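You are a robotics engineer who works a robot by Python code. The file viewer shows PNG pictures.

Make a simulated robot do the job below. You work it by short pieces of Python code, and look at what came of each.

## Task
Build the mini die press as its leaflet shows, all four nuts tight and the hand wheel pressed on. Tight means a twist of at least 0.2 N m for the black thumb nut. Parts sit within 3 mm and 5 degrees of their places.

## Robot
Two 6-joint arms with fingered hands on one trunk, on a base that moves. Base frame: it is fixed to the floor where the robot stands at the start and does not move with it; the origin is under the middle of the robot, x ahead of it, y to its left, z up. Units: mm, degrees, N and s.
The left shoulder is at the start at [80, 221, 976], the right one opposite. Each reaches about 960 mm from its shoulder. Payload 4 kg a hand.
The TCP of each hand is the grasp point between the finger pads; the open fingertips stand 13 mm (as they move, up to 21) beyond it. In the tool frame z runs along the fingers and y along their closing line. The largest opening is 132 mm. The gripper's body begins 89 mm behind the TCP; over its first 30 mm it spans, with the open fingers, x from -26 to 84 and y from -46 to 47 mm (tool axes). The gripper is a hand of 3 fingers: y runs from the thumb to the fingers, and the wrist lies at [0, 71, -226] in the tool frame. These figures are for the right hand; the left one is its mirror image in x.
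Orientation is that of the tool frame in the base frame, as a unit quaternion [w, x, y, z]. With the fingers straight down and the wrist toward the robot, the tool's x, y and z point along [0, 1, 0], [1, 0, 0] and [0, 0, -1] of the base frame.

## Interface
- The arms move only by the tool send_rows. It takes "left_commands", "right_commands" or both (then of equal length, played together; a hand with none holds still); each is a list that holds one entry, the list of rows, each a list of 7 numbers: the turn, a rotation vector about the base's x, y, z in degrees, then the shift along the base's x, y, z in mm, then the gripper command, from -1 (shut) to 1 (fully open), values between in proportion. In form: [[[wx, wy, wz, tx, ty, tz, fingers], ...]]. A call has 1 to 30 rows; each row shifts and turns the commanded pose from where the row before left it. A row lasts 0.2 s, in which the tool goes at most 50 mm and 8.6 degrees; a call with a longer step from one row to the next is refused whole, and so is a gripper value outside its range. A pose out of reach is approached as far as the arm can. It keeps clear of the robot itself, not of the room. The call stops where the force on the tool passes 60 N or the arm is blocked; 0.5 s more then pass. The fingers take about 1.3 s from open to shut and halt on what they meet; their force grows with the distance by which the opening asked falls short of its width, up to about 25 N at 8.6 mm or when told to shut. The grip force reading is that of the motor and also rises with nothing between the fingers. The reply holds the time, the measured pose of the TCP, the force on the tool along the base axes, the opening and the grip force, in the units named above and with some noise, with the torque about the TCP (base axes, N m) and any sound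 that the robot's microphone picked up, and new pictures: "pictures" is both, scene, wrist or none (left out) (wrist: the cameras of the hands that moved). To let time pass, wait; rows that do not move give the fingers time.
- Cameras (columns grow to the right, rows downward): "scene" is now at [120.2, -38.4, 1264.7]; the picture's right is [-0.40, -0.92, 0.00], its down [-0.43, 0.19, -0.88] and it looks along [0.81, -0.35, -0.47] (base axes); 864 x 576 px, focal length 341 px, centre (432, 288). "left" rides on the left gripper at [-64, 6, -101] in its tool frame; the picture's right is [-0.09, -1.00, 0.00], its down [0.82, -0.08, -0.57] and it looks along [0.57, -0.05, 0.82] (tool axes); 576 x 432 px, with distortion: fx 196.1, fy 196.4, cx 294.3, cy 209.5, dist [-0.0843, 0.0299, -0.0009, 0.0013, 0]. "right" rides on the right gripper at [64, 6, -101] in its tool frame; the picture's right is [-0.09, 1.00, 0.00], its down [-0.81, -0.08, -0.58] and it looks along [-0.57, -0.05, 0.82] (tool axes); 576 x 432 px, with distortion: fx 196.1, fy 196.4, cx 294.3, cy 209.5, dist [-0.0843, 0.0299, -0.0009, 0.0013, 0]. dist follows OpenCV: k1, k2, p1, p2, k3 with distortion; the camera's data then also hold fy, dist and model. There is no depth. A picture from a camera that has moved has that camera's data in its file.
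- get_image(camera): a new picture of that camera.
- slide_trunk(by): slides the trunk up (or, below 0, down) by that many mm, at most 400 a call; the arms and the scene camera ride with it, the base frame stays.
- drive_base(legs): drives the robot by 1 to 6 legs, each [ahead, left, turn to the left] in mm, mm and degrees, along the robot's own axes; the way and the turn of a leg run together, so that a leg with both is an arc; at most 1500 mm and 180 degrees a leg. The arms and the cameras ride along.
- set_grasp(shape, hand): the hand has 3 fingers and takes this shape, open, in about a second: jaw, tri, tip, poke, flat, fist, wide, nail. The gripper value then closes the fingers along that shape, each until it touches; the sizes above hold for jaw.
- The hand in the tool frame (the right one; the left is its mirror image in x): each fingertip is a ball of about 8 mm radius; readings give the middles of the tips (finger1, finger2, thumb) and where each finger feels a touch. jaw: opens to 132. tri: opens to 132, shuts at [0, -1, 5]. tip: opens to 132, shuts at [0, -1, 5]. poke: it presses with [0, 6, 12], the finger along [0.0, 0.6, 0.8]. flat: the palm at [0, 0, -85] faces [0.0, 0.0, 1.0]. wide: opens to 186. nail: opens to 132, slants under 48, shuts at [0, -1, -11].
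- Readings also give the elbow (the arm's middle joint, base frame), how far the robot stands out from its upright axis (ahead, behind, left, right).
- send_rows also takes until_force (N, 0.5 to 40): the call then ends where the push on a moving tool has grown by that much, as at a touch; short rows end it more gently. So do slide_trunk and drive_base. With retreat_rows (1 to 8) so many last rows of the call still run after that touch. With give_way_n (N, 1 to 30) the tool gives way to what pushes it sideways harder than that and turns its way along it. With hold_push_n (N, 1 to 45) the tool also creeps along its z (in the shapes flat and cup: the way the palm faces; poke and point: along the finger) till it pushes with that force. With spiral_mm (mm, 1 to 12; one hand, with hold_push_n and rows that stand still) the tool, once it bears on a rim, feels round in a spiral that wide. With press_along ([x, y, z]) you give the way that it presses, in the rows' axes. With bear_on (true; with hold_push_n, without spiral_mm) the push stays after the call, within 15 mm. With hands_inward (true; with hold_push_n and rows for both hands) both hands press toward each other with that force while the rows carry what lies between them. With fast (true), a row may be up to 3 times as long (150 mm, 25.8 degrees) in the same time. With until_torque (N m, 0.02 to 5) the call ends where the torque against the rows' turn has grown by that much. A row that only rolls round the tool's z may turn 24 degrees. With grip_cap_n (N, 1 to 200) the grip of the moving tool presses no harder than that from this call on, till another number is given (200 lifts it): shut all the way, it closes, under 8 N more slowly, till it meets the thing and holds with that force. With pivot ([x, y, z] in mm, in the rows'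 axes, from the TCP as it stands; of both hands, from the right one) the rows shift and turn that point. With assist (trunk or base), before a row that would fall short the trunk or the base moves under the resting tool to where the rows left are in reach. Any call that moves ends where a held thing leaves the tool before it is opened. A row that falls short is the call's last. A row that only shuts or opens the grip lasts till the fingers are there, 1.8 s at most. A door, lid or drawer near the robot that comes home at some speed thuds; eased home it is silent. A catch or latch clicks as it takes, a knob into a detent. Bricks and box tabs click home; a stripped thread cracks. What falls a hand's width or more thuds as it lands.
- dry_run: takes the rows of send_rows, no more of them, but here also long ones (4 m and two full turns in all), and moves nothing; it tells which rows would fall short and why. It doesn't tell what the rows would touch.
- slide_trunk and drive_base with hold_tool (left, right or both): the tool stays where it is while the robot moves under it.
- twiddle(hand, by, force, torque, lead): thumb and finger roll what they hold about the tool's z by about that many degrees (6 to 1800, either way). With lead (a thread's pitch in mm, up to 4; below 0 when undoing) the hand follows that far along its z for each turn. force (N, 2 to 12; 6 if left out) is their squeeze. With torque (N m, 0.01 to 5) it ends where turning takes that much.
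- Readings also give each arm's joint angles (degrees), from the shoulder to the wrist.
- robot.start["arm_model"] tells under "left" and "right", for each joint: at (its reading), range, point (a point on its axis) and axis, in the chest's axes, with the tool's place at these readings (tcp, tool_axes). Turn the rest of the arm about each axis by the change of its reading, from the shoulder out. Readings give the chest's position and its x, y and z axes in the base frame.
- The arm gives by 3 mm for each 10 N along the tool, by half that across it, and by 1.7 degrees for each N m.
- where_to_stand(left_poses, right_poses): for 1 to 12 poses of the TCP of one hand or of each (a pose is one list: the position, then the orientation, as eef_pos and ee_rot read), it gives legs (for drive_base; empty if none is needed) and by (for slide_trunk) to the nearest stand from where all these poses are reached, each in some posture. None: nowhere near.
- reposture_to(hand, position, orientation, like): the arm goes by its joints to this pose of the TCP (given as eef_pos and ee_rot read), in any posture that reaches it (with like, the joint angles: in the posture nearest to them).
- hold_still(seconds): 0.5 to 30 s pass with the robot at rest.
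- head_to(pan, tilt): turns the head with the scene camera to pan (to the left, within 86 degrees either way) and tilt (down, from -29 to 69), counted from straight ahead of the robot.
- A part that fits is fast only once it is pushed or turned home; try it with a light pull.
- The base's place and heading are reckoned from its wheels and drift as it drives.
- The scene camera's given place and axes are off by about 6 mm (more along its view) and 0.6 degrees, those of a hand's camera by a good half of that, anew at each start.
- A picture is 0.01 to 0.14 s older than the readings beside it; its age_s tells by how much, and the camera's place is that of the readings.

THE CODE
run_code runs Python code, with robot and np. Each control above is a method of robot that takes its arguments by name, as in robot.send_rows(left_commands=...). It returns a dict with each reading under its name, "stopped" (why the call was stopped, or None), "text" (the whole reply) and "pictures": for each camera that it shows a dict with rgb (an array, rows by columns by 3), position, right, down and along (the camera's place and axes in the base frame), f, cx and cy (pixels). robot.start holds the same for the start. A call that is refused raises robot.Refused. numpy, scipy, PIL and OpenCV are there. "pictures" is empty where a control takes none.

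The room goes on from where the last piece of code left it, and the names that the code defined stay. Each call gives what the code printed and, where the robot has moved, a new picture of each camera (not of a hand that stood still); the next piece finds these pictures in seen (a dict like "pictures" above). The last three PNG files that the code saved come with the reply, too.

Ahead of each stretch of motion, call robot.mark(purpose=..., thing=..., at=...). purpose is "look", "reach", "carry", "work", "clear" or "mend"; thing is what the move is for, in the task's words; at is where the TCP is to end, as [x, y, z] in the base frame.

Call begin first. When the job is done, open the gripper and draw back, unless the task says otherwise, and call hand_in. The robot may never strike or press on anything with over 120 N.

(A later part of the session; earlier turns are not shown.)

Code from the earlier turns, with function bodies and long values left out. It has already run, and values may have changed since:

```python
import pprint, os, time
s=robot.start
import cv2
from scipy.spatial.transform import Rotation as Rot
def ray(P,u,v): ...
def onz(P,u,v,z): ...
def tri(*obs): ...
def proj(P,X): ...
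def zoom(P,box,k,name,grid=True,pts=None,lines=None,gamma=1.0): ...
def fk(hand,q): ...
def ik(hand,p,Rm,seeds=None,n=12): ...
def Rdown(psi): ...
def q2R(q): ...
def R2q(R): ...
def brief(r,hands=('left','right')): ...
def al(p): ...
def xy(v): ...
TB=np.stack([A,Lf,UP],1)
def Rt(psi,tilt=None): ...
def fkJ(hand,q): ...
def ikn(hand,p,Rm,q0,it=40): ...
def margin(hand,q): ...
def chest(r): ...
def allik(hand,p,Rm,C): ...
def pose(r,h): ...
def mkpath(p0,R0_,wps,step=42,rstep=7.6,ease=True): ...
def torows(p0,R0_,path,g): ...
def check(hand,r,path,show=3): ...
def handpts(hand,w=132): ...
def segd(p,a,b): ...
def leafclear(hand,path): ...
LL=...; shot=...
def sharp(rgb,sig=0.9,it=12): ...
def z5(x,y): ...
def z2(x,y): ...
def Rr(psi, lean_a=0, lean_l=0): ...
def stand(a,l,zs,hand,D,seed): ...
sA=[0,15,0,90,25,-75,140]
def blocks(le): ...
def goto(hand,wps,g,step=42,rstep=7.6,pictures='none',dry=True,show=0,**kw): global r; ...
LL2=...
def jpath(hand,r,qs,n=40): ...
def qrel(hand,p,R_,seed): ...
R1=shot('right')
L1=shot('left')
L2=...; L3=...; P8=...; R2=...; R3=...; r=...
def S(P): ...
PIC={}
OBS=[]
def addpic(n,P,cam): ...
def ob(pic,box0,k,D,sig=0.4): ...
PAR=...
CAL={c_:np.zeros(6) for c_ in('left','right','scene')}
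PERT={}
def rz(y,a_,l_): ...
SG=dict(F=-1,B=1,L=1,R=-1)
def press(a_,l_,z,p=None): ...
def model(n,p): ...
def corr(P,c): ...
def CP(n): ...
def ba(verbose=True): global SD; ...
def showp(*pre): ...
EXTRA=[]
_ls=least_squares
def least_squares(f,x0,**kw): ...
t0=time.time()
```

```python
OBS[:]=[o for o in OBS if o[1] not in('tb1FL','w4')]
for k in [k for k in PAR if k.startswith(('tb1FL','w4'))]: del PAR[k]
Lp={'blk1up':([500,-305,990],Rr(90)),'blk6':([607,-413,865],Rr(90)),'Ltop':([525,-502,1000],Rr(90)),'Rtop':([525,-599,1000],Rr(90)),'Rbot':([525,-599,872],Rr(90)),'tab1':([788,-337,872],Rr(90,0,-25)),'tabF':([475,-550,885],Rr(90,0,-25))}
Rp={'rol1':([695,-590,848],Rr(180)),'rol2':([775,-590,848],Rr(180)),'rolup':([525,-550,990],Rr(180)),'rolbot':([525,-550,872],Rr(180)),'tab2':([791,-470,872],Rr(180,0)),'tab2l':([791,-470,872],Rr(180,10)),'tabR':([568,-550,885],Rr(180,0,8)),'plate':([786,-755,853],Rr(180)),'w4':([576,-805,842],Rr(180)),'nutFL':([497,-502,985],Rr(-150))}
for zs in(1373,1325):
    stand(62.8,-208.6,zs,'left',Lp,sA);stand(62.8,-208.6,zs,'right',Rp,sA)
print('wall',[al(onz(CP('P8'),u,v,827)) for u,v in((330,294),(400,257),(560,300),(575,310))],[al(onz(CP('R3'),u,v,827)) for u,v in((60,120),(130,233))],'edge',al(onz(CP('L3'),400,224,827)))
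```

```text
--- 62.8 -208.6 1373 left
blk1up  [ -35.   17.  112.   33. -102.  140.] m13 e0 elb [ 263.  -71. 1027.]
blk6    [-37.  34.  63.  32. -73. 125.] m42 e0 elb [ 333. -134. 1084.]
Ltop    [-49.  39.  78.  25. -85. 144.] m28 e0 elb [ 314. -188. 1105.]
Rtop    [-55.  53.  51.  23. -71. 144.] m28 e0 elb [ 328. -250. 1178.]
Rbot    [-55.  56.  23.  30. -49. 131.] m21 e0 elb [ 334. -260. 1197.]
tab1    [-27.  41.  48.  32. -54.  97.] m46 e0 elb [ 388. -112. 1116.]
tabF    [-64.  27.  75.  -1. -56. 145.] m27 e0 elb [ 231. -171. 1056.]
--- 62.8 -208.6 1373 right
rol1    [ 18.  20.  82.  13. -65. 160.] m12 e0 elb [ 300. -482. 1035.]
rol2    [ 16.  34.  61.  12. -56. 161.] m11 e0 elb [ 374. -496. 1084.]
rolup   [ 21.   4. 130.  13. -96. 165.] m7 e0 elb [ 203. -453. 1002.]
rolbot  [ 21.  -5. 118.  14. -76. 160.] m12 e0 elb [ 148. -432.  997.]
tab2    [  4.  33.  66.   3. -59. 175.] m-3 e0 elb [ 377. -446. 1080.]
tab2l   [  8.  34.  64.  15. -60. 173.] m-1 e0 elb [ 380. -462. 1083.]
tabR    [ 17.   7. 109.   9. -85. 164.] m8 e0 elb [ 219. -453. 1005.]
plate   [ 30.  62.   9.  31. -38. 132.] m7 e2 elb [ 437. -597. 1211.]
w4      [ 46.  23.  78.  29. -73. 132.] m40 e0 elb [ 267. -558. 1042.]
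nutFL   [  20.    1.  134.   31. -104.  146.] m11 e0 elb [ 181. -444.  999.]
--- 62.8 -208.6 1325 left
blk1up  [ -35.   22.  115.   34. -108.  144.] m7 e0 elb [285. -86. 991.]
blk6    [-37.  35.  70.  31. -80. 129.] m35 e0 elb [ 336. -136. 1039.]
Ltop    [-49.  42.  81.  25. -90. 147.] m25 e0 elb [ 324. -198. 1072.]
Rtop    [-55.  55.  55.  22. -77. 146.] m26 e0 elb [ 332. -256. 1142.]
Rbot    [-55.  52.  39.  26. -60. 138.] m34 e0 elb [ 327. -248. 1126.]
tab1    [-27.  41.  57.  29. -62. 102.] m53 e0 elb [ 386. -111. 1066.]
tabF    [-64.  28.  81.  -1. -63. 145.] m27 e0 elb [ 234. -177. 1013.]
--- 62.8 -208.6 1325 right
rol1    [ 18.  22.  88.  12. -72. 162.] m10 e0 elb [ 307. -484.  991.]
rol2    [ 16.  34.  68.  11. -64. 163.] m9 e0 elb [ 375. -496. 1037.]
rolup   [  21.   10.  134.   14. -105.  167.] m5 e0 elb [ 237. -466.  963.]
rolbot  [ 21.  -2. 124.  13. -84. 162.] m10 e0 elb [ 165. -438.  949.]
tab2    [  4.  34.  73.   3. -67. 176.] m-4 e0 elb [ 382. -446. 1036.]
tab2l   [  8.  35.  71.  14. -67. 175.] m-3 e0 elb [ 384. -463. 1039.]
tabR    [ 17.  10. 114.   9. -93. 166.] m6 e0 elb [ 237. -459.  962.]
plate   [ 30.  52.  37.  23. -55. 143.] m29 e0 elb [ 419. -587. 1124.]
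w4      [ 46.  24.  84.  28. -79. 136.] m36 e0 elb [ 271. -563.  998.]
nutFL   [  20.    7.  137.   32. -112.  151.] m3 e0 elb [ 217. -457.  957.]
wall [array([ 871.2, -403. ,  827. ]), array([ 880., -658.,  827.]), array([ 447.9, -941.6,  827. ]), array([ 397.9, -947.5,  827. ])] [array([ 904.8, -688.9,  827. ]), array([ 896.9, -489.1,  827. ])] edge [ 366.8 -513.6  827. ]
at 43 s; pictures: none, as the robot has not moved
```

```python
def sphere_outline(P,X,rad,n=40):
    d=X-P['position'];D=np.linalg.norm(d);d/=D;e1=np.cross(d,[0.3,0.2,1]);e1/=np.linalg.norm(e1);e2=np.cross(d,e1)
    t=np.linspace(0,2*np.pi,n);rr=rad*np.sqrt(1-(rad/D)**2)
    return proj(P,X-d*rad*rad/D+rr*(np.outer(np.cos(t),e1)+np.outer(np.sin(t),e2)))
def tipsview(P,hand,r,box,k,name):
    p,R_=pose(r,hand)
    zoom(S(P),box,k,name,lines=[sphere_outline(P,p+R_@np.array(t),8) for t in r[hand+'_fingertips']],gamma=0.7)
tipsview(CP('L3'),'left',r,(130,145,450,245),5,'a.png');tipsview(CP('R3'),'right',r,(130,145,450,245),5,'b.png')
print(r['left_fingertips'],r['right_fingertips'])
```

```text
[[-12.8, 73.3, 4.7], [12.2, 74.4, 5.1], [-0.5, -74.3, 3.4]] [[11.7, 73.5, 4.8], [-12.2, 73.8, 5.5], [-0.2, -75.2, 4.8]]
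at 43 s; pictures: a.png, b.png
```

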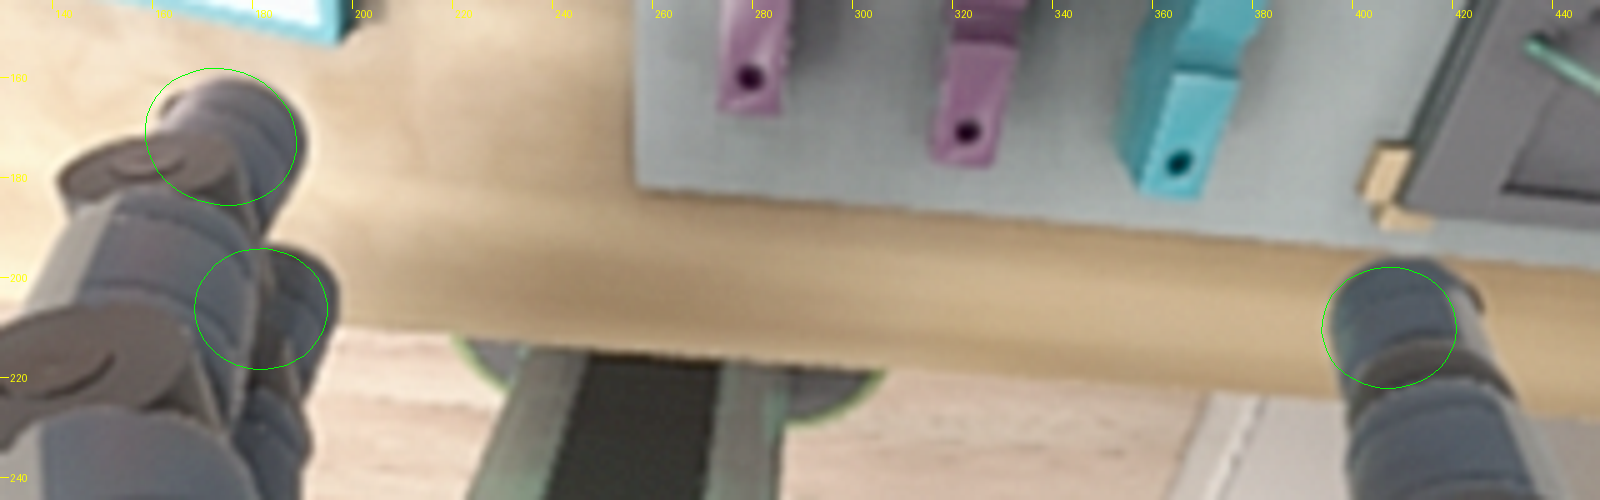

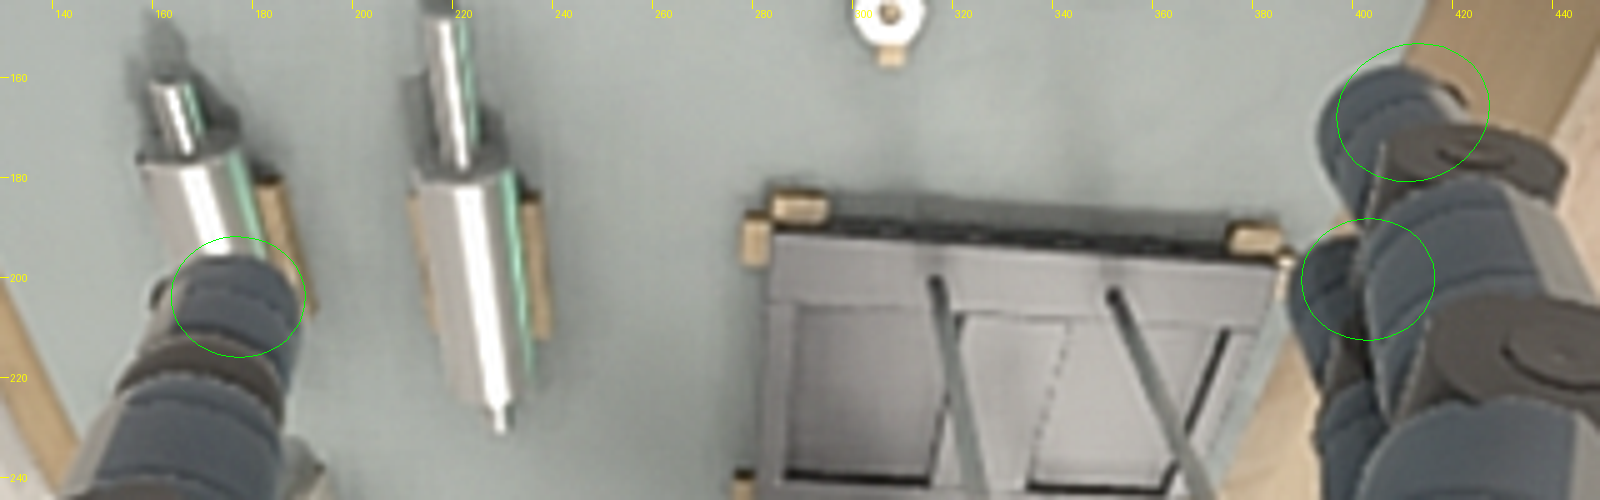

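```python
def toolcam(hand,n=8):
    out=[]
    for _ in range(n):
        g=robot.get_image(camera=hand);P=g['pictures'][hand]
        if hand+'_eef_pos' not in g: print(list(g));return None
        p,R_=pose(g,hand);out.append(np.r_[R_.T@(P['position']-p),R_.T@P['right'],R_.T@P['down'],R_.T@P['along']])
    m=np.mean(out,0);print(hand,np.round(m,4).tolist(),np.std(out,0).max())
    Q={k:P[k] for k in('f','cx','cy','fy','dist')};Q.update(position=m[:3],right=m[3:6],down=m[6:9],along=m[9:]);return Q
TC={h:toolcam(h) for h in('left','right')}
print(TC['left'] is None)
```

```text
['stopped', 'text', 'taken', 'pictures']
['stopped', 'text', 'taken', 'pictures']
True
at 43 s; pictures: none, as the robot has not moved
```

```python
def intool(P,p,R_):
    Q={k:P[k] for k in('f','cx','cy','fy','dist')};Q.update(position=R_.T@(P['position']-p),right=R_.T@P['right'],down=R_.T@P['down'],along=R_.T@P['along']);return Q
for h in('left','right'):
    Q=intool(s['pictures'][h],*pose(s,h));print(h,[np.round(Q[k],3).tolist() for k in('position','right','down','along')])
    Q=intool(PIC[h[0].upper()+'3'][0],*pose(r,h));print(h,[np.round(Q[k],3).tolist() for k in('position','right','down','along')])
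g=[robot.get_image(camera='left') for _ in range(3)]
print(g[0]['text'],g[0]['taken'])
for x in g: print([np.round(x['pictures']['left'][k],4).tolist() for k in('position','right','along')])
```

```text
left [[-65.662, 6.478, -100.234], [-0.091, -0.996, 0.001], [0.815, -0.075, -0.575], [0.572, -0.052, 0.818]]
left [[-64.032, 6.406, -100.014], [-0.092, -0.996, -0.002], [0.814, -0.074, -0.576], [0.573, -0.054, 0.818]]
right [[65.8, 5.814, -101.217], [-0.091, 0.996, -0.002], [-0.814, -0.075, -0.576], [-0.574, -0.05, 0.818]]
right [[63.902, 5.111, -100.761], [-0.093, 0.996, -0.002], [-0.815, -0.077, -0.574], [-0.572, -0.052, 0.819]]
taken 
[[633.0, -102.8, 1082.0], [0.4238, -0.9057, -0.0013], [-0.5242, -0.2441, -0.8158]]
[[633.0, -102.8, 1082.0], [0.4238, -0.9057, -0.0013], [-0.5242, -0.2441, -0.8158]]
[[633.0, -102.8, 1082.0], [0.4238, -0.9057, -0.0013], [-0.5242, -0.2441, -0.8158]]
at 43 s; pictures: none, as the robot has not moved
```

```python
for n,P,p,q in (('LL',LL,[608.5,460.0,1086.5],[-0.042,0.955,0.169,0.239]),('LL2',LL2,[640.1,376.2,1042.7],[-0.013,0.981,0.178,0.078]),('L1',L1,[357.5,-141.7,1123.9],[-0.002,0.002,1.0,0.001]),('L2',L2,[574.7,-130.9,1123.9],[-0.003,-0.172,0.985,0.002]),('L3',L3,[574.5,-130.4,982.2],[-0.002,-0.172,0.985,0.001]),('R1',R1,[466.2,-514.1,1139.8],[0.003,0.766,-0.643,-0.003]),('R2',R2,[806.3,-445.8,1138.1],[0.003,0.866,-0.499,-0.002]),('R3',R3,[803.0,-444.2,996.3],[0.002,0.866,-0.499,-0.001])):
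    Q=intool(P,np.array(p),q2R(q));print(n,[np.round(Q[k],3).tolist() for k in('position','right','along')])
print(np.abs(g[0]['pictures']['left']['rgb'].astype(int)-g[1]['pictures']['left']['rgb']).mean())
```

```text
LL [[-64.464, 5.928, -100.61], [-0.092, -0.996, -0.002], [0.57, -0.055, 0.82]]
LL2 [[-65.274, 6.778, -101.34], [-0.092, -0.996, 0.001], [0.573, -0.052, 0.818]]
L1 [[-64.265, 6.662, -102.345], [-0.091, -0.996, -0.0], [0.574, -0.053, 0.817]]
L2 [[-64.649, 6.468, -101.508], [-0.093, -0.996, -0.004], [0.572, -0.057, 0.819]]
L3 [[-64.032, 6.406, -100.014], [-0.092, -0.996, -0.002], [0.573, -0.054, 0.818]]
R1 [[63.256, 6.203, -100.398], [-0.092, 0.996, 0.003], [-0.572, -0.056, 0.818]]
R2 [[60.889, 7.267, -100.979], [-0.093, 0.996, 0.001], [-0.573, -0.054, 0.818]]
R3 [[63.902, 5.111, -100.761], [-0.093, 0.996, -0.002], [-0.572, -0.052, 0.819]]
9.54454143089849
at 43 s; pictures: none, as the robot has not moved
```

```python
def nomcam(h):
    sx=1 if h=='right' else -1
    ri=np.array([-0.092,0.996*sx,0]);ri/=np.linalg.norm(ri);a_=np.array([-0.572*sx,-0.053*1,0.818])
    ri=np.array([-0.092,0.996*sx,0.]);ri/=np.linalg.norm(ri)
    a_=a_-ri*(a_@ri);a_/=np.linalg.norm(a_)
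    Q={k:L3[k] for k in('f','cx','cy','fy','dist')};Q.update(position=np.array([64.2*sx,6.3,-101]),right=ri,down=np.cross(a_,ri),along=a_);return Q
TC={h:nomcam(h) for h in('left','right')};print({h:[np.round(TC[h][k],3).tolist() for k in('right','down','along')] for h in TC})
TIPOBS={}
for h,pic,off,nom in(('left','L3',[(2,2),(2.3,-.8),(1.7,-2.1)],[[-12,74,5],[12,74,5],[0,-75,4]]),('right','R3',[(-3.8,4.5),(-2.7,3.5),(-1.4,4)],[[12,74,5],[-12,74,5],[0,-75,4]])):
    p,R_=pose(r,h);uv=proj(CP(pic),[p+R_@np.array(t) for t in r[h+'_fingertips']])+np.array(off)
    TIPOBS[h]=(np.array(nom,float),uv);print(h,uv.round(1).tolist(),'nominal cam',proj(TC[h],nom).round(1).tolist())
import inspect
def ba(verbose=True):
    for pic,n,u,v,sg in OBS:
        try: model(n,PAR)
        except KeyError:
            o=[(CP(q),uu,vv) for q,m,uu,vv,_ in OBS if m==n]
            X=al(tri(*o)[0]) if len(o)>1 else al(onz(*o[0],840))
            PAR[n+'_a'],PAR[n+'_l']=X[:2]
            if not(n[:3]=='mat' or n in('n1','n2','n3','n4')):PAR[n+'_z']=X[2]
    ks=list(PAR);cams=list(CAL);pics=[k for k in PIC if any(o[0]==k for o in OBS)]
    x0=np.r_[[PAR[k] for k in ks],np.concatenate([CAL[c_] for c_ in cams]),np.concatenate([PERT.get(k,np.zeros(6)) for k in pics])]
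    byp={k:[o for o in OBS if o[0]==k] for k in pics};names=sorted({o[1] for o in OBS})
    uv={k:np.array([o[2:4] for o in byp[k]]) for k in pics};sg={k:np.array([o[4] for o in byp[k]])[:,None] for k in pics}
    n0=len(ks);n1=n0+18
    def res(x):
        p=dict(zip(ks,x[:n0]));cal=dict(zip(cams,x[n0:n1].reshape(3,6)));pe=x[n1:].reshape(-1,6);out=[]
        X={n:xy(model(n,p)) for n in names}
        for k,e in zip(pics,pe):
            P,c_=PIC[k];out.append(((proj(corr(P,cal[c_]+e),[X[o[1]] for o in byp[k]])-uv[k])/sg[k]).ravel())
        for c_ in cams: out.append(cal[c_]/(np.array([4,4,8,.45,.45,.45]) if c_=='scene' else np.array([2,2,3,.28,.28,.28])))
        for h,(nom,u_) in TIPOBS.items(): out.append(((proj(corr(TC[h],cal[h]),nom)-u_)/1.3).ravel())
        out.append((pe/np.array([.5,.5,.5,.07,.07,.07])).ravel())
        out.append((x[:n0]-x0[:n0])/200)
        out.append(np.array([(f(p)-v)/s_ for f,v,s_ in EXTRA]))
        return np.concatenate(out)
    sol=least_squares(res,x0,loss='soft_l1');x=sol.x
    PAR.update(zip(ks,map(float,x[:n0])));CAL.update(zip(cams,x[n0:n1].reshape(3,6)));PERT.update(zip(pics,x[n1:].reshape(-1,6)))
    global SD
    sd=np.sqrt(np.diag(np.linalg.inv(sol.jac.T@sol.jac)));SD=dict(zip(ks,sd))
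    for k in pics:
        e=proj(CP(k),[xy(model(o[1],PAR)) for o in byp[k]])-uv[k]
        if verbose: print(k,'rms %.2f'%np.sqrt((e**2).mean()),[round(float(t),2) for t in PERT[k]],[(o[1],list(map(float,ee.round(1)))) for o,ee in zip(byp[k],e) if np.abs(ee).max()>2.5*o[4]])
    print({c_:[round(float(t),2) for t in CAL[c_]] for c_ in cams})
    if verbose: print({h:(proj(corr(TC[h],CAL[h]),nom)-u_).round(1).tolist() for h,(nom,u_) in TIPOBS.items()})
ba();showp('c','z','r','p1','p2','yaw')
```

```text
{'left': [[-0.092, -0.996, 0.0], [0.815, -0.075, -0.575], [0.572, -0.053, 0.818]], 'right': [[-0.092, 0.996, 0.0], [-0.815, -0.075, -0.575], [-0.572, -0.053, 0.818]]}
left [[176.2, 174.0], [184.3, 205.5], [408.7, 208.0]] nominal cam [[173.3, 170.0], [182.4, 203.5], [407.5, 206.6]]
right [[407.9, 171.7], [400.1, 204.0], [176.1, 207.9]] nominal cam [[415.9, 169.9], [406.7, 203.5], [181.6, 206.6]]
L2 rms 0.28 [-0.1, 0.36, 0.1, -0.04, -0.02, 0.01] []
L3 rms 0.34 [0.23, -0.51, -0.06, 0.05, 0.03, -0.03] []
R2 rms 0.23 [0.19, 0.28, -0.54, -0.0, 0.01, 0.01] []
R3 rms 0.22 [-0.07, -0.08, 0.58, -0.02, -0.01, -0.0] []
P8 rms 0.30 [0.01, -0.06, 0.04, 0.01, 0.0, -0.0] []
{'left': [-0.92, -1.34, -0.73, 0.15, -0.02, -0.15], 'right': [3.89, -1.18, -0.87, -0.29, 0.14, 0.19], 'scene': [0.36, -4.51, 11.8, 0.35, 0.09, -0.02]}
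{'left': [[-0.5, -1.4], [0.1, 0.3], [-0.4, 1.4]], 'right': [[0.4, -1.0], [-0.3, 0.0], [0.1, -0.2]]}
ca=524.4(0.6) cl=-551.1(0.6) yaw=-0.2(0.2) zb=843.6(1.1) ra=27.9(0.1) rl=48.9(0.2) zr=952.9(0.9) zp=855.4(1.2) zt=863.3(1.1) zm=828.6(1.6) zpl=836.7(1.5) zn=845.9(3.0) p1a=500.2(0.8) p1l=-304.4(0.7) p1y=-0.4(0.3) p2a=490.8(0.7) p2l=-358.8(0.7) p2y=-0.5(0.4)
at 43 s; pictures: none, as the robot has not moved
```

```python
def G(w): return float(np.clip(-1+2*w/132,-1,1))
def ramp(w0,w1,end=0.8): return lambda t:G(w0+(w1-w0)*min(1,t/end))
def blob(P,uv,rad,dark=True):
    g=P['rgb'].astype(float);g=g.max(2) if dark else -g.min(2)
    u,v=uv
    for _ in range(4):
        R_=int(rad*1.7)+2;x0,y0=int(round(u))-R_,int(round(v))-R_
        W=g[max(y0,0):y0+2*R_+1,max(x0,0):x0+2*R_+1];yy,xx=np.mgrid[max(y0,0):max(y0,0)+W.shape[0],max(x0,0):max(x0,0)+W.shape[1]]
        d=np.hypot(xx-u,yy-v);bg=np.median(W[(d>rad*1.2)&(d<rad*1.6)]);fg=np.percentile(W[d<rad],30)
        w=np.clip((bg-W)/(bg-fg)*1.6-0.3,0,1)*(d<rad*1.35)
        u,v=(w*xx).sum()/w.sum(),(w*yy).sum()/w.sum()
    return u,v,np.sqrt(w.sum()/np.pi)
def holes(pic,names,rad=3.7,sig=0.25,add=True):
    P=CP(pic);out=[]
    for n in names:
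        X=xy(model(n,PAR));uv=proj(P,X)[0];rp=rad*P['f']/((X-P['position'])@P['along'])
        u,v,rr=blob(P,uv,rp);print(n,'pred',uv,'d %.2f %.2f'%(u-uv[0],v-uv[1]),'r_mm %.2f'%(rr/rp*rad));out.append((u,v))
        if add: OBS.append((pic,n,u,v,sig))
    return out
def blockpose(b,dz=0):
    z=PAR['zp' if b[0]=='p' else 'zt']
    return xy([PAR[b+'a'],PAR[b+'l'],z-4.5+dz]),Rr(90+PAR[b+'y'])
pg,Rg=blockpose('p1',36)
robot.mark(purpose="reach", thing="first purple block (notch up)", at=list(blockpose('p1')[0]))
goto('left',[(pg,Rg)],ramp(132,30,1),step=22,pictures='wrist')
print(intool(r['pictures']['left'],*pose(r,'left'))['position'],r['left_fingertips'])
addpic('L4',shot('left'),'left');print(PIC['L4'][0]['position']-r['pictures']['left']['position'])
zoom(S(PIC['L4'][0]),(230,40,576,300),4,'a.png',pts=proj(CP('L4'),[xy(model(n,PAR)) for n in('p1B','p1F','p2B','p2F','t1B','t1F','ftFL','topFL')]))
```

```text
rows 6 min margin 16 max joint step 2
t 45.1 stopped: None
  left [573.2, -111.4, 885.6] [0.0, -0.172, 0.985, -0.001] F [-0.4, -0.6, -0.1] T [0.02, 0.0, 0.01] w 38.5 g 5.8 q [-34.3, 10.1, 0.0, 103.6, 32.2, -88.6, 130.7]
  > left joints allow a turn about the tool's z of: [40.0, -40.0]
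  al [ 498.9 -303.3  885.6] aim [ 500.2 -304.4  886.9]
[ -64.9    5.  -102.5] [[-11.6, 26.2, 4.4], [12.9, 26.6, 5.1], [-0.2, -28.3, 4.3]]
[ 0.  -0.1  0.1]
at 45 s; pictures: scene, left, a.png
```

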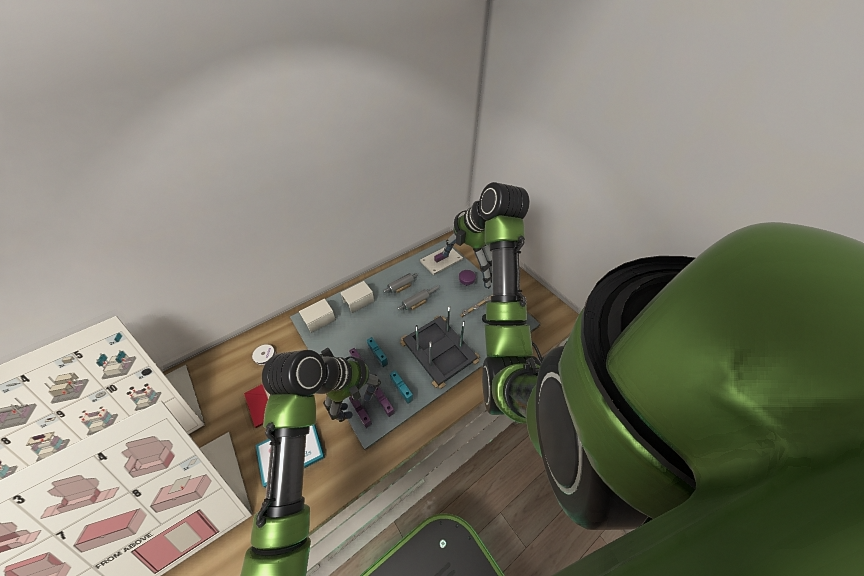

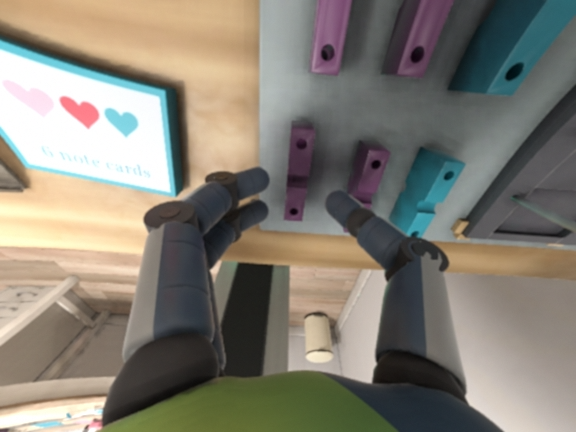

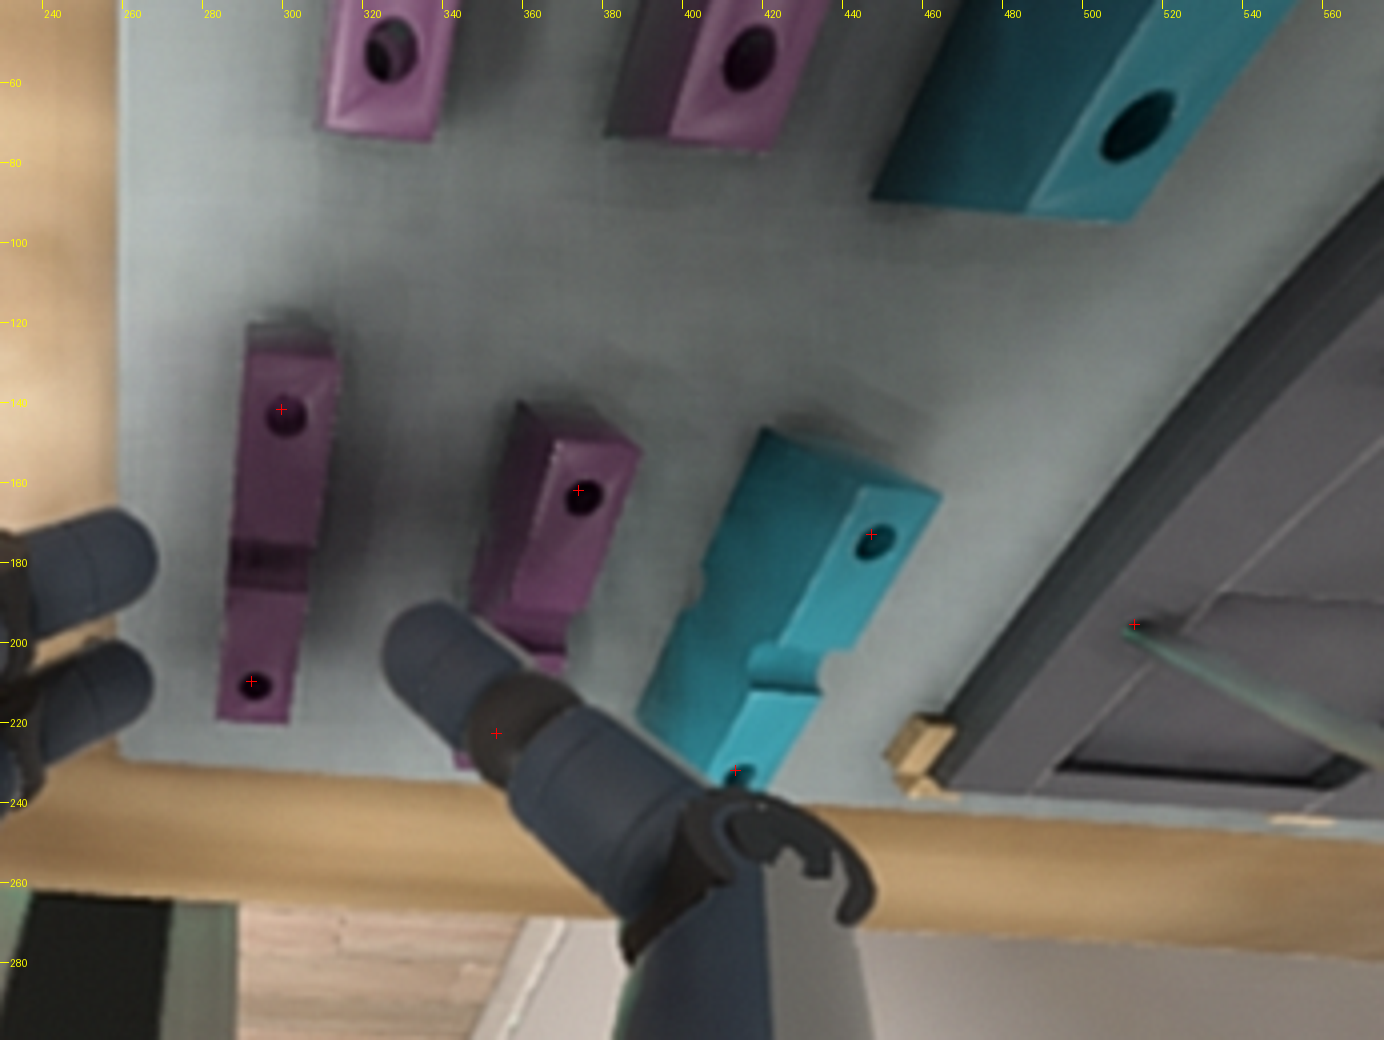

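```python
def cpose(hand,P=None):
    P=P or robot.get_image(camera=hand)['pictures'][hand]
    M=np.stack([P['right'],P['down'],P['along']],1);U,_,Vt=np.linalg.svd(M);M=U@Vt
    T=TC[hand];R_=M@np.stack([T['right'],T['down'],T['along']],1).T
    return np.array(P['position'])-R_@T['position'],R_
def showpose(hand):
    p,R_=cpose(hand);e=Rot.from_matrix(TB.T@R_@Rdown(0).T).as_euler('zyx',degrees=True);print(hand,'cam-derived',np.round(al(p),2).tolist(),'psi,ry,rx',np.round(e,2).tolist());return p,R_
showpose('left')
holes('L4',['p1B','p1F','p2B','t1B','p3F','p4F','t2F'])
ob('L4',(230,40),4,dict(baseFL=(951,785),pkFoL=(1056,769),ftFL=(1132,630),matLF=(117,758)),0.7)
ba();showp('c','z','r','p1','p2','yaw')
def onplane_tool(hand,u,v,x=0):
    o,d=ray(corr(TC[hand],CAL[hand]),u,v);return o+d*(x-o[0])/d[0]
Lx=robot.get_image(camera='left')['pictures']['left']
zoom(S(PIC['L4'][0]),(300,170,480,390),5,'a.png',gamma=0.7)
for n,(x,y) in dict(tip=(430,652),dj=(524,735),mid=(610,820),kn=(745,875)).items(): print(n,onplane_tool('left',230+x/4-.5,40+y/4-.5))
print('base',onplane_tool('left',420,360))
```

```text
left cam-derived [499.46, -304.69, 887.3] psi,ry,rx [89.55, 0.09, -0.06]
p1B pred [299.9 141.8] d 1.11 2.71 r_mm 3.29
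p1F pred [292.5 209.8] d 0.67 1.14 r_mm 3.16
p2B pred [374.2 162.2] d 1.08 1.87 r_mm 3.24
t1B pred [447.5 173.2] d 0.71 1.91 r_mm 3.14
p3F pred [325.7  50.5] d 1.43 2.06 r_mm 3.91
p4F pred [415.   52.2] d 1.78 2.28 r_mm 3.72
t2F pred [512.  69.] d 1.71 2.46 r_mm 3.84
L2 rms 0.30 [0.03, 0.37, 0.11, -0.03, -0.02, 0.01] []
L3 rms 0.35 [0.52, -0.1, -0.05, 0.05, 0.03, -0.02] []
R2 rms 0.24 [0.22, 0.25, -0.51, -0.0, 0.02, 0.02] []
R3 rms 0.23 [-0.02, 0.02, 0.54, -0.03, -0.01, -0.0] []
P8 rms 0.31 [0.01, -0.07, 0.04, 0.01, 0.0, -0.0] []
L4 rms 0.47 [-0.34, -0.51, -0.03, -0.02, -0.0, -0.01] []
{'left': [-1.04, -1.79, -0.8, -0.01, 0.05, -0.18], 'right': [3.86, -1.18, -0.84, -0.33, 0.18, 0.15], 'scene': [0.7, -4.98, 12.46, 0.32, 0.08, -0.08]}
{'left': [[-0.6, -1.3], [0.0, 0.3], [-0.6, 1.6]], 'right': [[0.3, -1.1], [-0.4, -0.0], [-0.1, -0.4]]}
ca=524.1(0.6) cl=-551.2(0.6) yaw=-0.1(0.2) zb=844.2(0.9) ra=27.8(0.1) rl=48.9(0.2) zr=953.4(0.8) zp=856.1(1.0) zt=864.0(0.9) zm=829.1(1.4) zpl=837.1(1.5) zn=846.2(3.0) p1a=499.6(0.7) p1l=-304.8(0.6) p1y=-0.5(0.2) p2a=490.4(0.6) p2l=-359.2(0.6) p2y=-0.4(0.3)
tip [  0.  -26.4   5.4]
dj [  0.  -36.5 -14.7]
mid [  0.  -43.3 -31. ]
kn [  0.  -57.5 -39.1]
base [  0.  -37.2 -80.8]
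at 45 s; pictures: a.png
```

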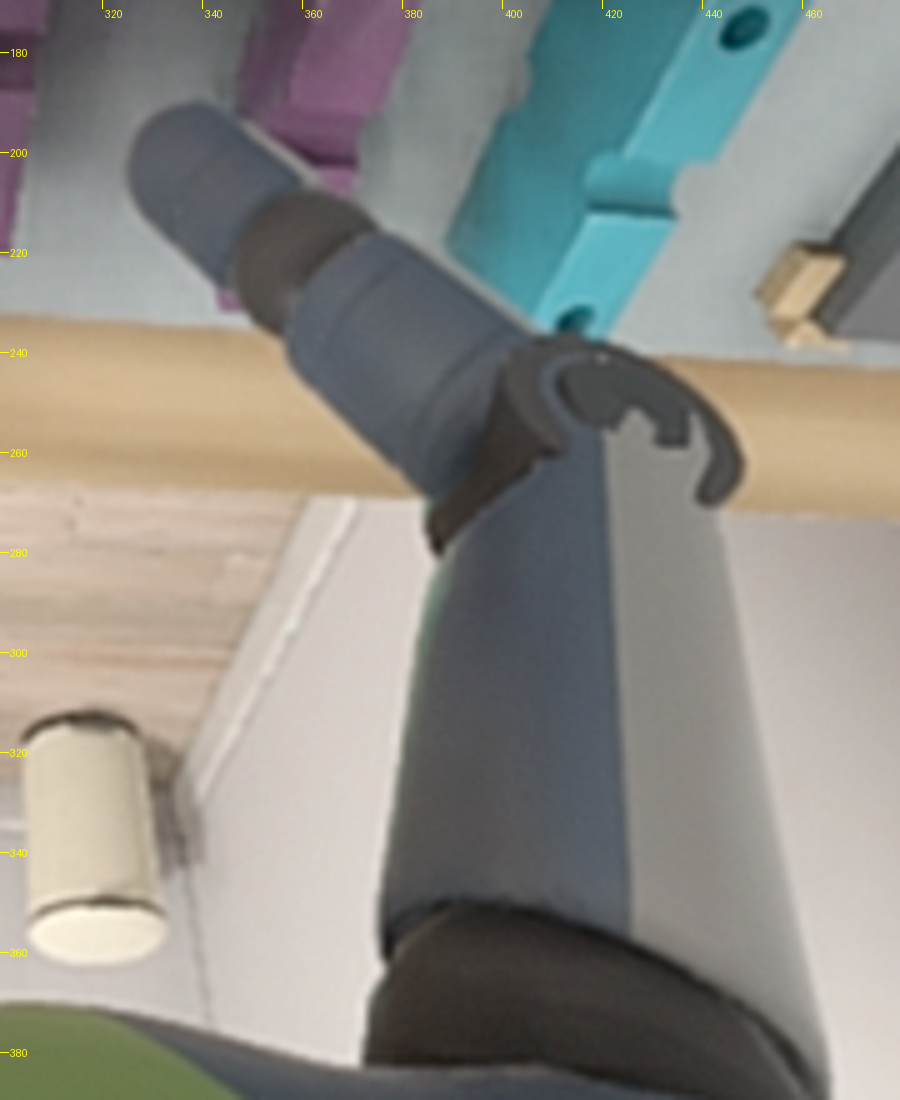

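```python
def goto(hand,wps,g,step=42,rstep=7.6,pictures='none',show=0,tail=0,quiet=False,**kw):
    global r
    p0,R0_=cpose(hand)
    path=mkpath(p0,R0_,wps,step,rstep)
    gs=[g((i+1)/len(path)) for i in range(len(path))] if callable(g) else [g]*len(path)
    rows=torows(p0,R0_,path,gs)+[[0,0,0,0,0,0,gs[-1]]]*tail
    if len(path)>3 and not quiet: check(hand,r,path,show)
    for i in range(0,len(rows),30):
        r=robot.send_rows(**{hand+'_commands':[rows[i:i+30]]},pictures=pictures,**kw)
        if r['stopped']: break
    rep(hand,wps[-1]);return r
def rep(hand,aim=None):
    p,R_=cpose(hand)
    t='t %.1f %s stopped:%s F %s T %s w %.1f g %.1f at %s'%(r['clock'],hand,r['stopped'],(TB.T@np.array(r[hand+'_force'])).round(1),np.round(TB.T@np.array(r[hand+'_torque']),2).tolist(),r[hand+'_gripper_width'],r[hand+'_grasp_force'],np.round(al(p),2).tolist())
    if aim is not None: t+=' err %s rot %s'%(np.round(al(p-aim[0]),2).tolist(),np.round(np.degrees(TB.T@Rot.from_matrix(R_@aim[1].T).as_rotvec()),2).tolist())
    print(t)
    known=('clock','left_','right_','trunk travel','robot x','stands out','chest','head pan','left joints','right joints')
    for line in r['text'].split('\n'):
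        if not line.startswith(known) or 'touch' in line.split(':')[0]: print('  >',line)
def grip(hand,g,n=1,**kw):
    global r
    r=robot.send_rows(**{hand+'_commands':[[[0,0,0,0,0,0,g]]*n]},**kw);rep(hand);print('  tips',r[hand+'_fingertips'])
pg,Rg=blockpose('p1')
goto('left',[(pg,Rg)],G(27),step=14)
grip('left',-1,2)
addpic('L5',shot('left'),'left')
zoom(S(PIC['L5'][0]),(200,100,420,280),6,'a.png',pts=proj(CP('L5'),[xy(model(n,PAR)) for n in('p1B','p1F')]),gamma=0.8)
```

```text
rows 4 min margin 27 max joint step 2
t 46.5 left stopped:None F [ 0.2 -0.5  0.3] T [0.01, -0.06, 0.0] w 26.0 g 0.0 at [499.13, -305.92, 849.26] err [-0.51, -1.13, -2.32] rot [-0.13, 0.22, 0.02]
t 47.8 left stopped:None F [ 0.2  0.2 -0.6] T [0.01, 0.01, 0.02] w 13.2 g 24.8 at [499.08, -305.84, 849.25]
  > left_touch: [[-11.4, 8.4, 5.5], [12.6, 8.3, 5.4], [-0.1, -7.9, 2.2]]
  tips [[-11.8, 12.5, 5.6], [11.5, 13.5, 5.4], [0.2, -13.9, 2.5]]
at 48 s; pictures: scene, left, a.png
```

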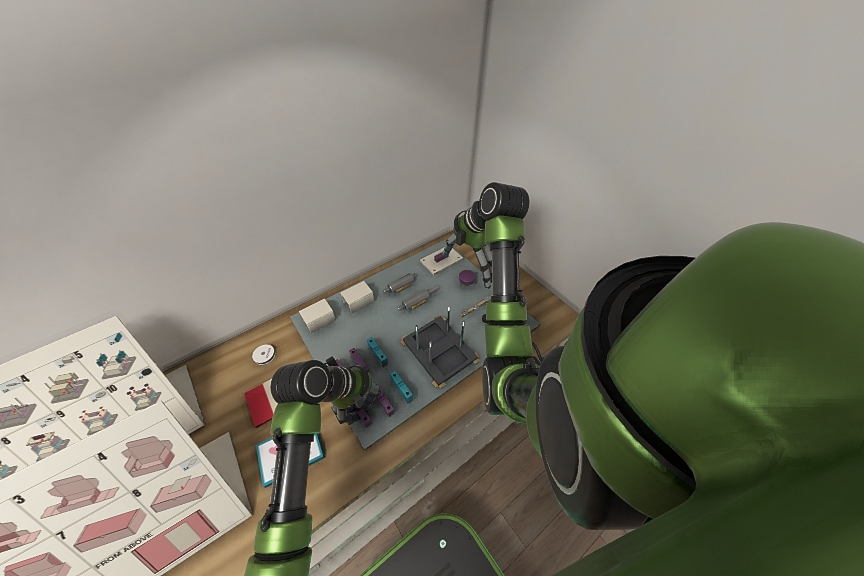

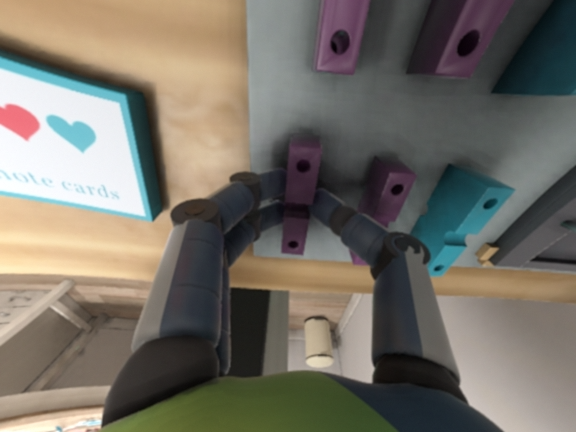

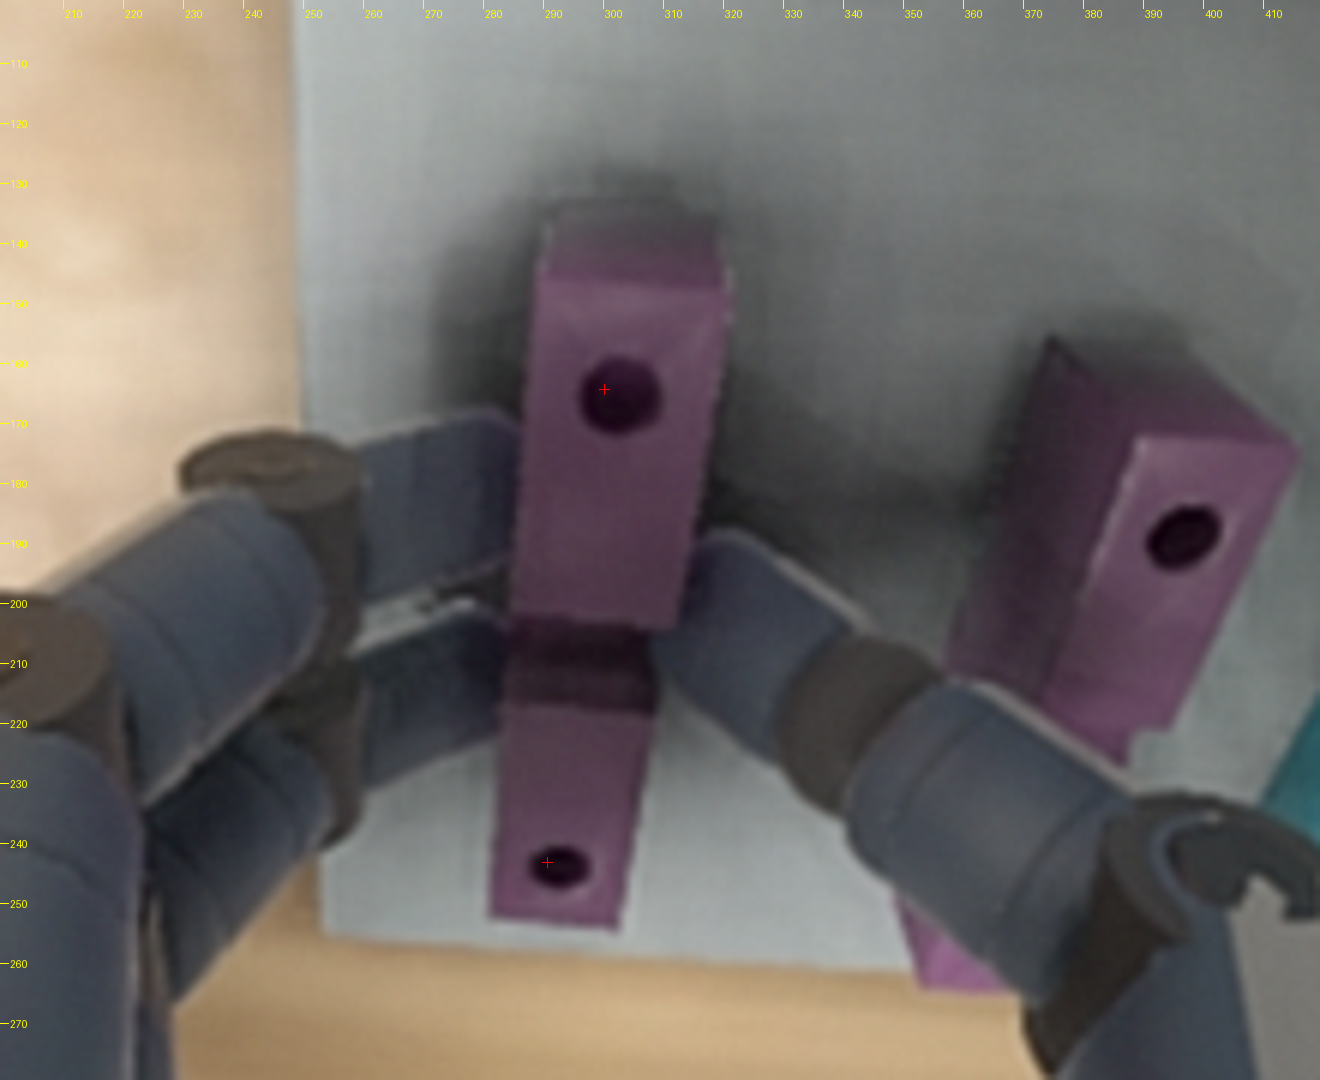

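```python
print(r['left_eef_pos'],al(r['left_eef_pos']),r['left_ee_rot'])
holes('L5',['p2B','t1B','t1F','p3F','p4F'])
from scipy.ndimage import map_coordinates,gaussian_filter
def edgepts(P,curves,pose6,rng=3.0,thr=4):
    """curves: list of Nx3 polylines (object frame). returns matched (X,uv,normal,weight)"""
    img=P['rgb'].astype(float);img=gaussian_filter(img,(0.5,0.5,0));out=[]
    p,R_=pose6;ts=np.arange(-rng-1,rng+1.01,0.25)
    for ci,C in enumerate(curves):
        uv=proj(P,C@R_.T+p);t=np.gradient(uv,axis=0);t/=np.linalg.norm(t,axis=1)[:,None]+1e-9;nr=np.stack([-t[:,1],t[:,0]],1)
        for X,q,n in zip(C,uv,nr):
            pts=q+ts[:,None]*n
            if pts.min()<1 or pts[:,0].max()>img.shape[1]-2 or pts[:,1].max()>img.shape[0]-2: continue
            pr=np.stack([map_coordinates(img[...,c_],[pts[:,1],pts[:,0]],order=1) for c_ in range(3)],1)
            gr=np.linalg.norm(pr[6:]-pr[:-6],axis=1)/1.5;tt=ts[3:-3];i=np.argmax(gr*np.exp(-0.5*(tt/(rng*1.2))**2))
            while 0<i<len(gr)-1 and max(gr[i-1],gr[i+1])>gr[i]: i+=1 if gr[i+1]>gr[i-1] else -1
            if gr[i]<thr or i==0 or i==len(gr)-1: continue
            m=(np.abs(tt-tt[i])<=1.0);w=np.clip(gr[m]-0.6*gr[i],0,None);out.append((X,q+n*((tt[m]*w).sum()/w.sum()),n,ci))
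    return out
def seg(a,b,n=10,m=0.1): return np.array(a,float)+np.linspace(m,1-m,n)[:,None]*(np.array(b,float)-np.array(a,float))
def circ(c,rad,n=20,t0=0,t1=360,e1=(1,0,0),e2=(0,1,0)):
    t=np.radians(np.linspace(t0,t1,n,endpoint=(t1-t0)<360));return np.array(c,float)+rad*(np.outer(np.cos(t),e1)+np.outer(np.sin(t),e2))
def fitobj(Ps,mk,p,R_,dims=None,free=(),prior=(5,5,5,3,3,3),dprior=1.0,rngs=(4,3,2,2),thr=4,sig=0.5):
    """pose of an object from edges. mk(dims,i)->curves for picture i"""
    dims=dict(dims or {});d0=dict(dims);x=np.zeros(6+len(free));p=np.array(p,float)
    def un(x):
        d=dict(d0);d.update({k:d0[k]+v for k,v in zip(free,x[6:])});return p+R_@x[:3],R_@cv2.Rodrigues(np.radians(x[3:6]))[0],d
    for rng in rngs:
        pp,RR,d=un(x);M=[]
        for i,P in enumerate(Ps):
            cs=mk(d,i);allp=np.vstack(cs);m=edgepts(P,cs,(pp,RR),rng,thr)
            idx=[int(np.argmin(np.abs(allp-e[0]).sum(1))) for e in m];M.append((idx,np.array([e[1] for e in m]),np.array([e[2] for e in m]),[e[3] for e in m]))
        def res(x):
            pp,RR,d=un(x);o=[]
            for i,(P,(idx,uv,nr,ci)) in enumerate(zip(Ps,M)):
                if len(idx): o.append(((proj(P,np.vstack(mk(d,i))[idx]@RR.T+pp)-uv)*nr).sum(1)/sig)
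            return np.concatenate(o+[x[:6]/np.array(prior),x[6:]/dprior])
        sol=_ls(res,x,loss='soft_l1',f_scale=1.0,x_scale='jac');x=sol.x
    sd=np.sqrt(np.diag(np.linalg.inv(sol.jac.T@sol.jac)));pp,RR,d=un(x)
    print('fit n=%d med %.2fpx dx %s sd %s'%(sum(len(m[0]) for m in M),np.median(np.abs(sol.fun[:-len(x)]))*sig,np.round(x[:6],2).tolist(),np.round(sd[:6],2).tolist()),{k:round(d[k],2) for k in free})
    return pp,RR,d,M
def overlay(P,curves,p,R_,box,k,name,gamma=0.8,pts=None): zoom(S(P),box,k,name,lines=[proj(P,C@R_.T+p) for C in curves],gamma=gamma,pts=pts)
BD=dict(L=38,W=8,H=27,ra=27.8,rh=3.6,n=5)
def mkblock(d,i=0,notch=True):
    L,W,H,ra,n=d['L'],d['W'],d['H'],d['ra'],d['n']
    cs=[circ((ra,0,0),d['rh']),circ((-ra,0,0),d['rh']),seg((L,-W,0),(L,W,0),10),seg((-L,-W,0),(-L,W,0),10),seg((L,W,0),(22,W,0),8),seg((L,-W,0),(12,-W,0),12),seg((-L,W,0),(-16,W,0),8),seg((-L,-W,0),(-10,-W,0),10),seg((L,W,0),(L,W,-H),8),seg((L,-W,0),(L,-W,-H),8)]
    if notch: cs+=[seg((n,-W,0),(n,W,0),6),seg((-n,-W,0),(-n,W,0),6)]
    return cs
def eul(R_): return np.round(Rot.from_matrix(TB.T@R_).as_euler('xyz',degrees=True),2).tolist()
P=CP('L5');pb,Rb,d,M=fitobj([P],mkblock,xy([PAR['p1a'],PAR['p1l']-1,PAR['zp']]),TB,BD,free=('L','W','rh','n'))
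print(al(pb),eul(Rb));overlay(P,mkblock(d),pb,Rb,(250,120,350,270),8,'a.png')
```

```text
[572.8, -112.5, 849.3] [ 498.2 -304.2  849.3] [0.001, -0.172, 0.985, -0.001]
p2B pred [396.  188.9] d 0.63 0.20 r_mm 3.11
t1B pred [490.1 203.1] d -0.71 0.15 r_mm 3.00
t1F pred [437.9 267.8] d 0.04 0.04 r_mm 2.69
p3F pred [337.8  39.6] d 1.94 2.40 r_mm 3.83
p4F pred [468.   40.6] d -0.50 2.90 r_mm 3.88
fit n=124 med 0.20px dx [0.75, -0.28, 2.23, 2.38, -1.57, -0.38] sd [0.4, 0.07, 0.68, 0.63, 0.52, 0.11] {'L': np.float64(37.25), 'W': np.float64(7.78), 'rh': np.float64(3.34), 'n': np.float64(5.21)}
[ 500.4 -306.1  858.3] [2.38, -1.56, -0.41]
at 48 s; pictures: a.png
```

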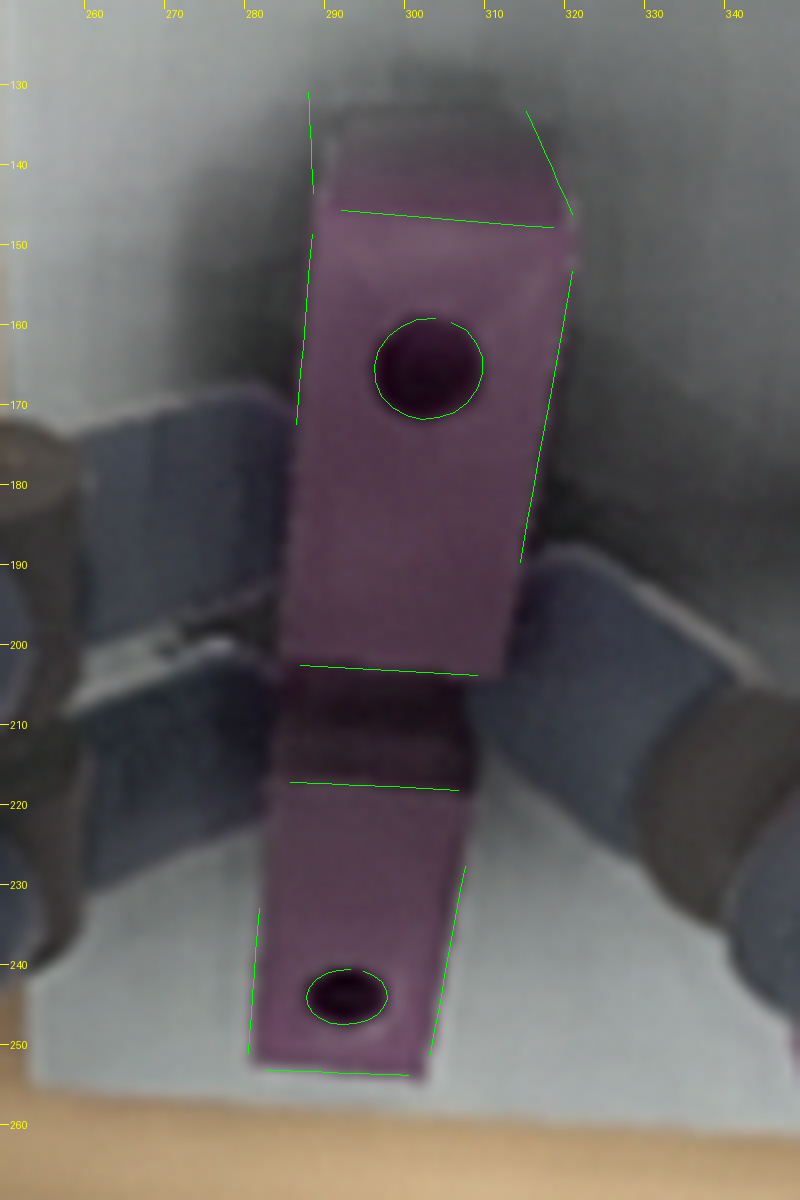

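```python
ba(False)
p0,R0_=cpose('left');g1=(al(p0),R0_)
robot.mark(purpose="carry", thing="first purple block onto the right rods", at=list(xy([524,-600,866])))
a0=al(p0)
goto('left',[(xy([a0[0],a0[1]-2,895]),R0_),(xy([495,-385,975]),Rr(90)),(xy([483,-551,990]),Rr(90))],-1,step=36,tail=1)
addpic('L6',shot('left',6),'left')
print(al(r['left_eef_pos']),r['left_fingertips'])
zoom(S(PIC['L6'][0]),(180,40,420,270),6,'a.png',pts=proj(CP('L6'),[xy(model(n,PAR)) for n in PAR_N]) if False else proj(CP('L6'),[xy(model(k+n,PAR)) for k in('top','ft') for n in('FL','FR','BL','BR')]),gamma=0.8)
```

```text
{'left': [-1.32, -1.8, -0.79, -0.01, 0.12, -0.17], 'right': [3.84, -1.17, -0.93, -0.31, 0.19, 0.13], 'scene': [0.86, -4.96, 12.26, 0.33, 0.08, -0.11]}
rows 11 min margin 21 max joint step 7
t 50.8 left stopped:None F [-0.4 -0.7 -0.5] T [0.01, -0.01, 0.02] w 13.2 g 24.5 at [484.02, -550.82, 991.49] err [1.02, 0.18, 1.49] rot [0.32, -0.34, 0.04]
  > left_touch: [[-12.0, 7.8, 5.6], [11.8, 7.9, 5.0], [0.2, -7.8, 2.5]]
[ 482.8 -549.6  991.1] [[-11.8, 12.5, 5.6], [11.5, 13.5, 5.4], [0.2, -13.9, 2.5]]
at 51 s; pictures: scene, left, a.png
```

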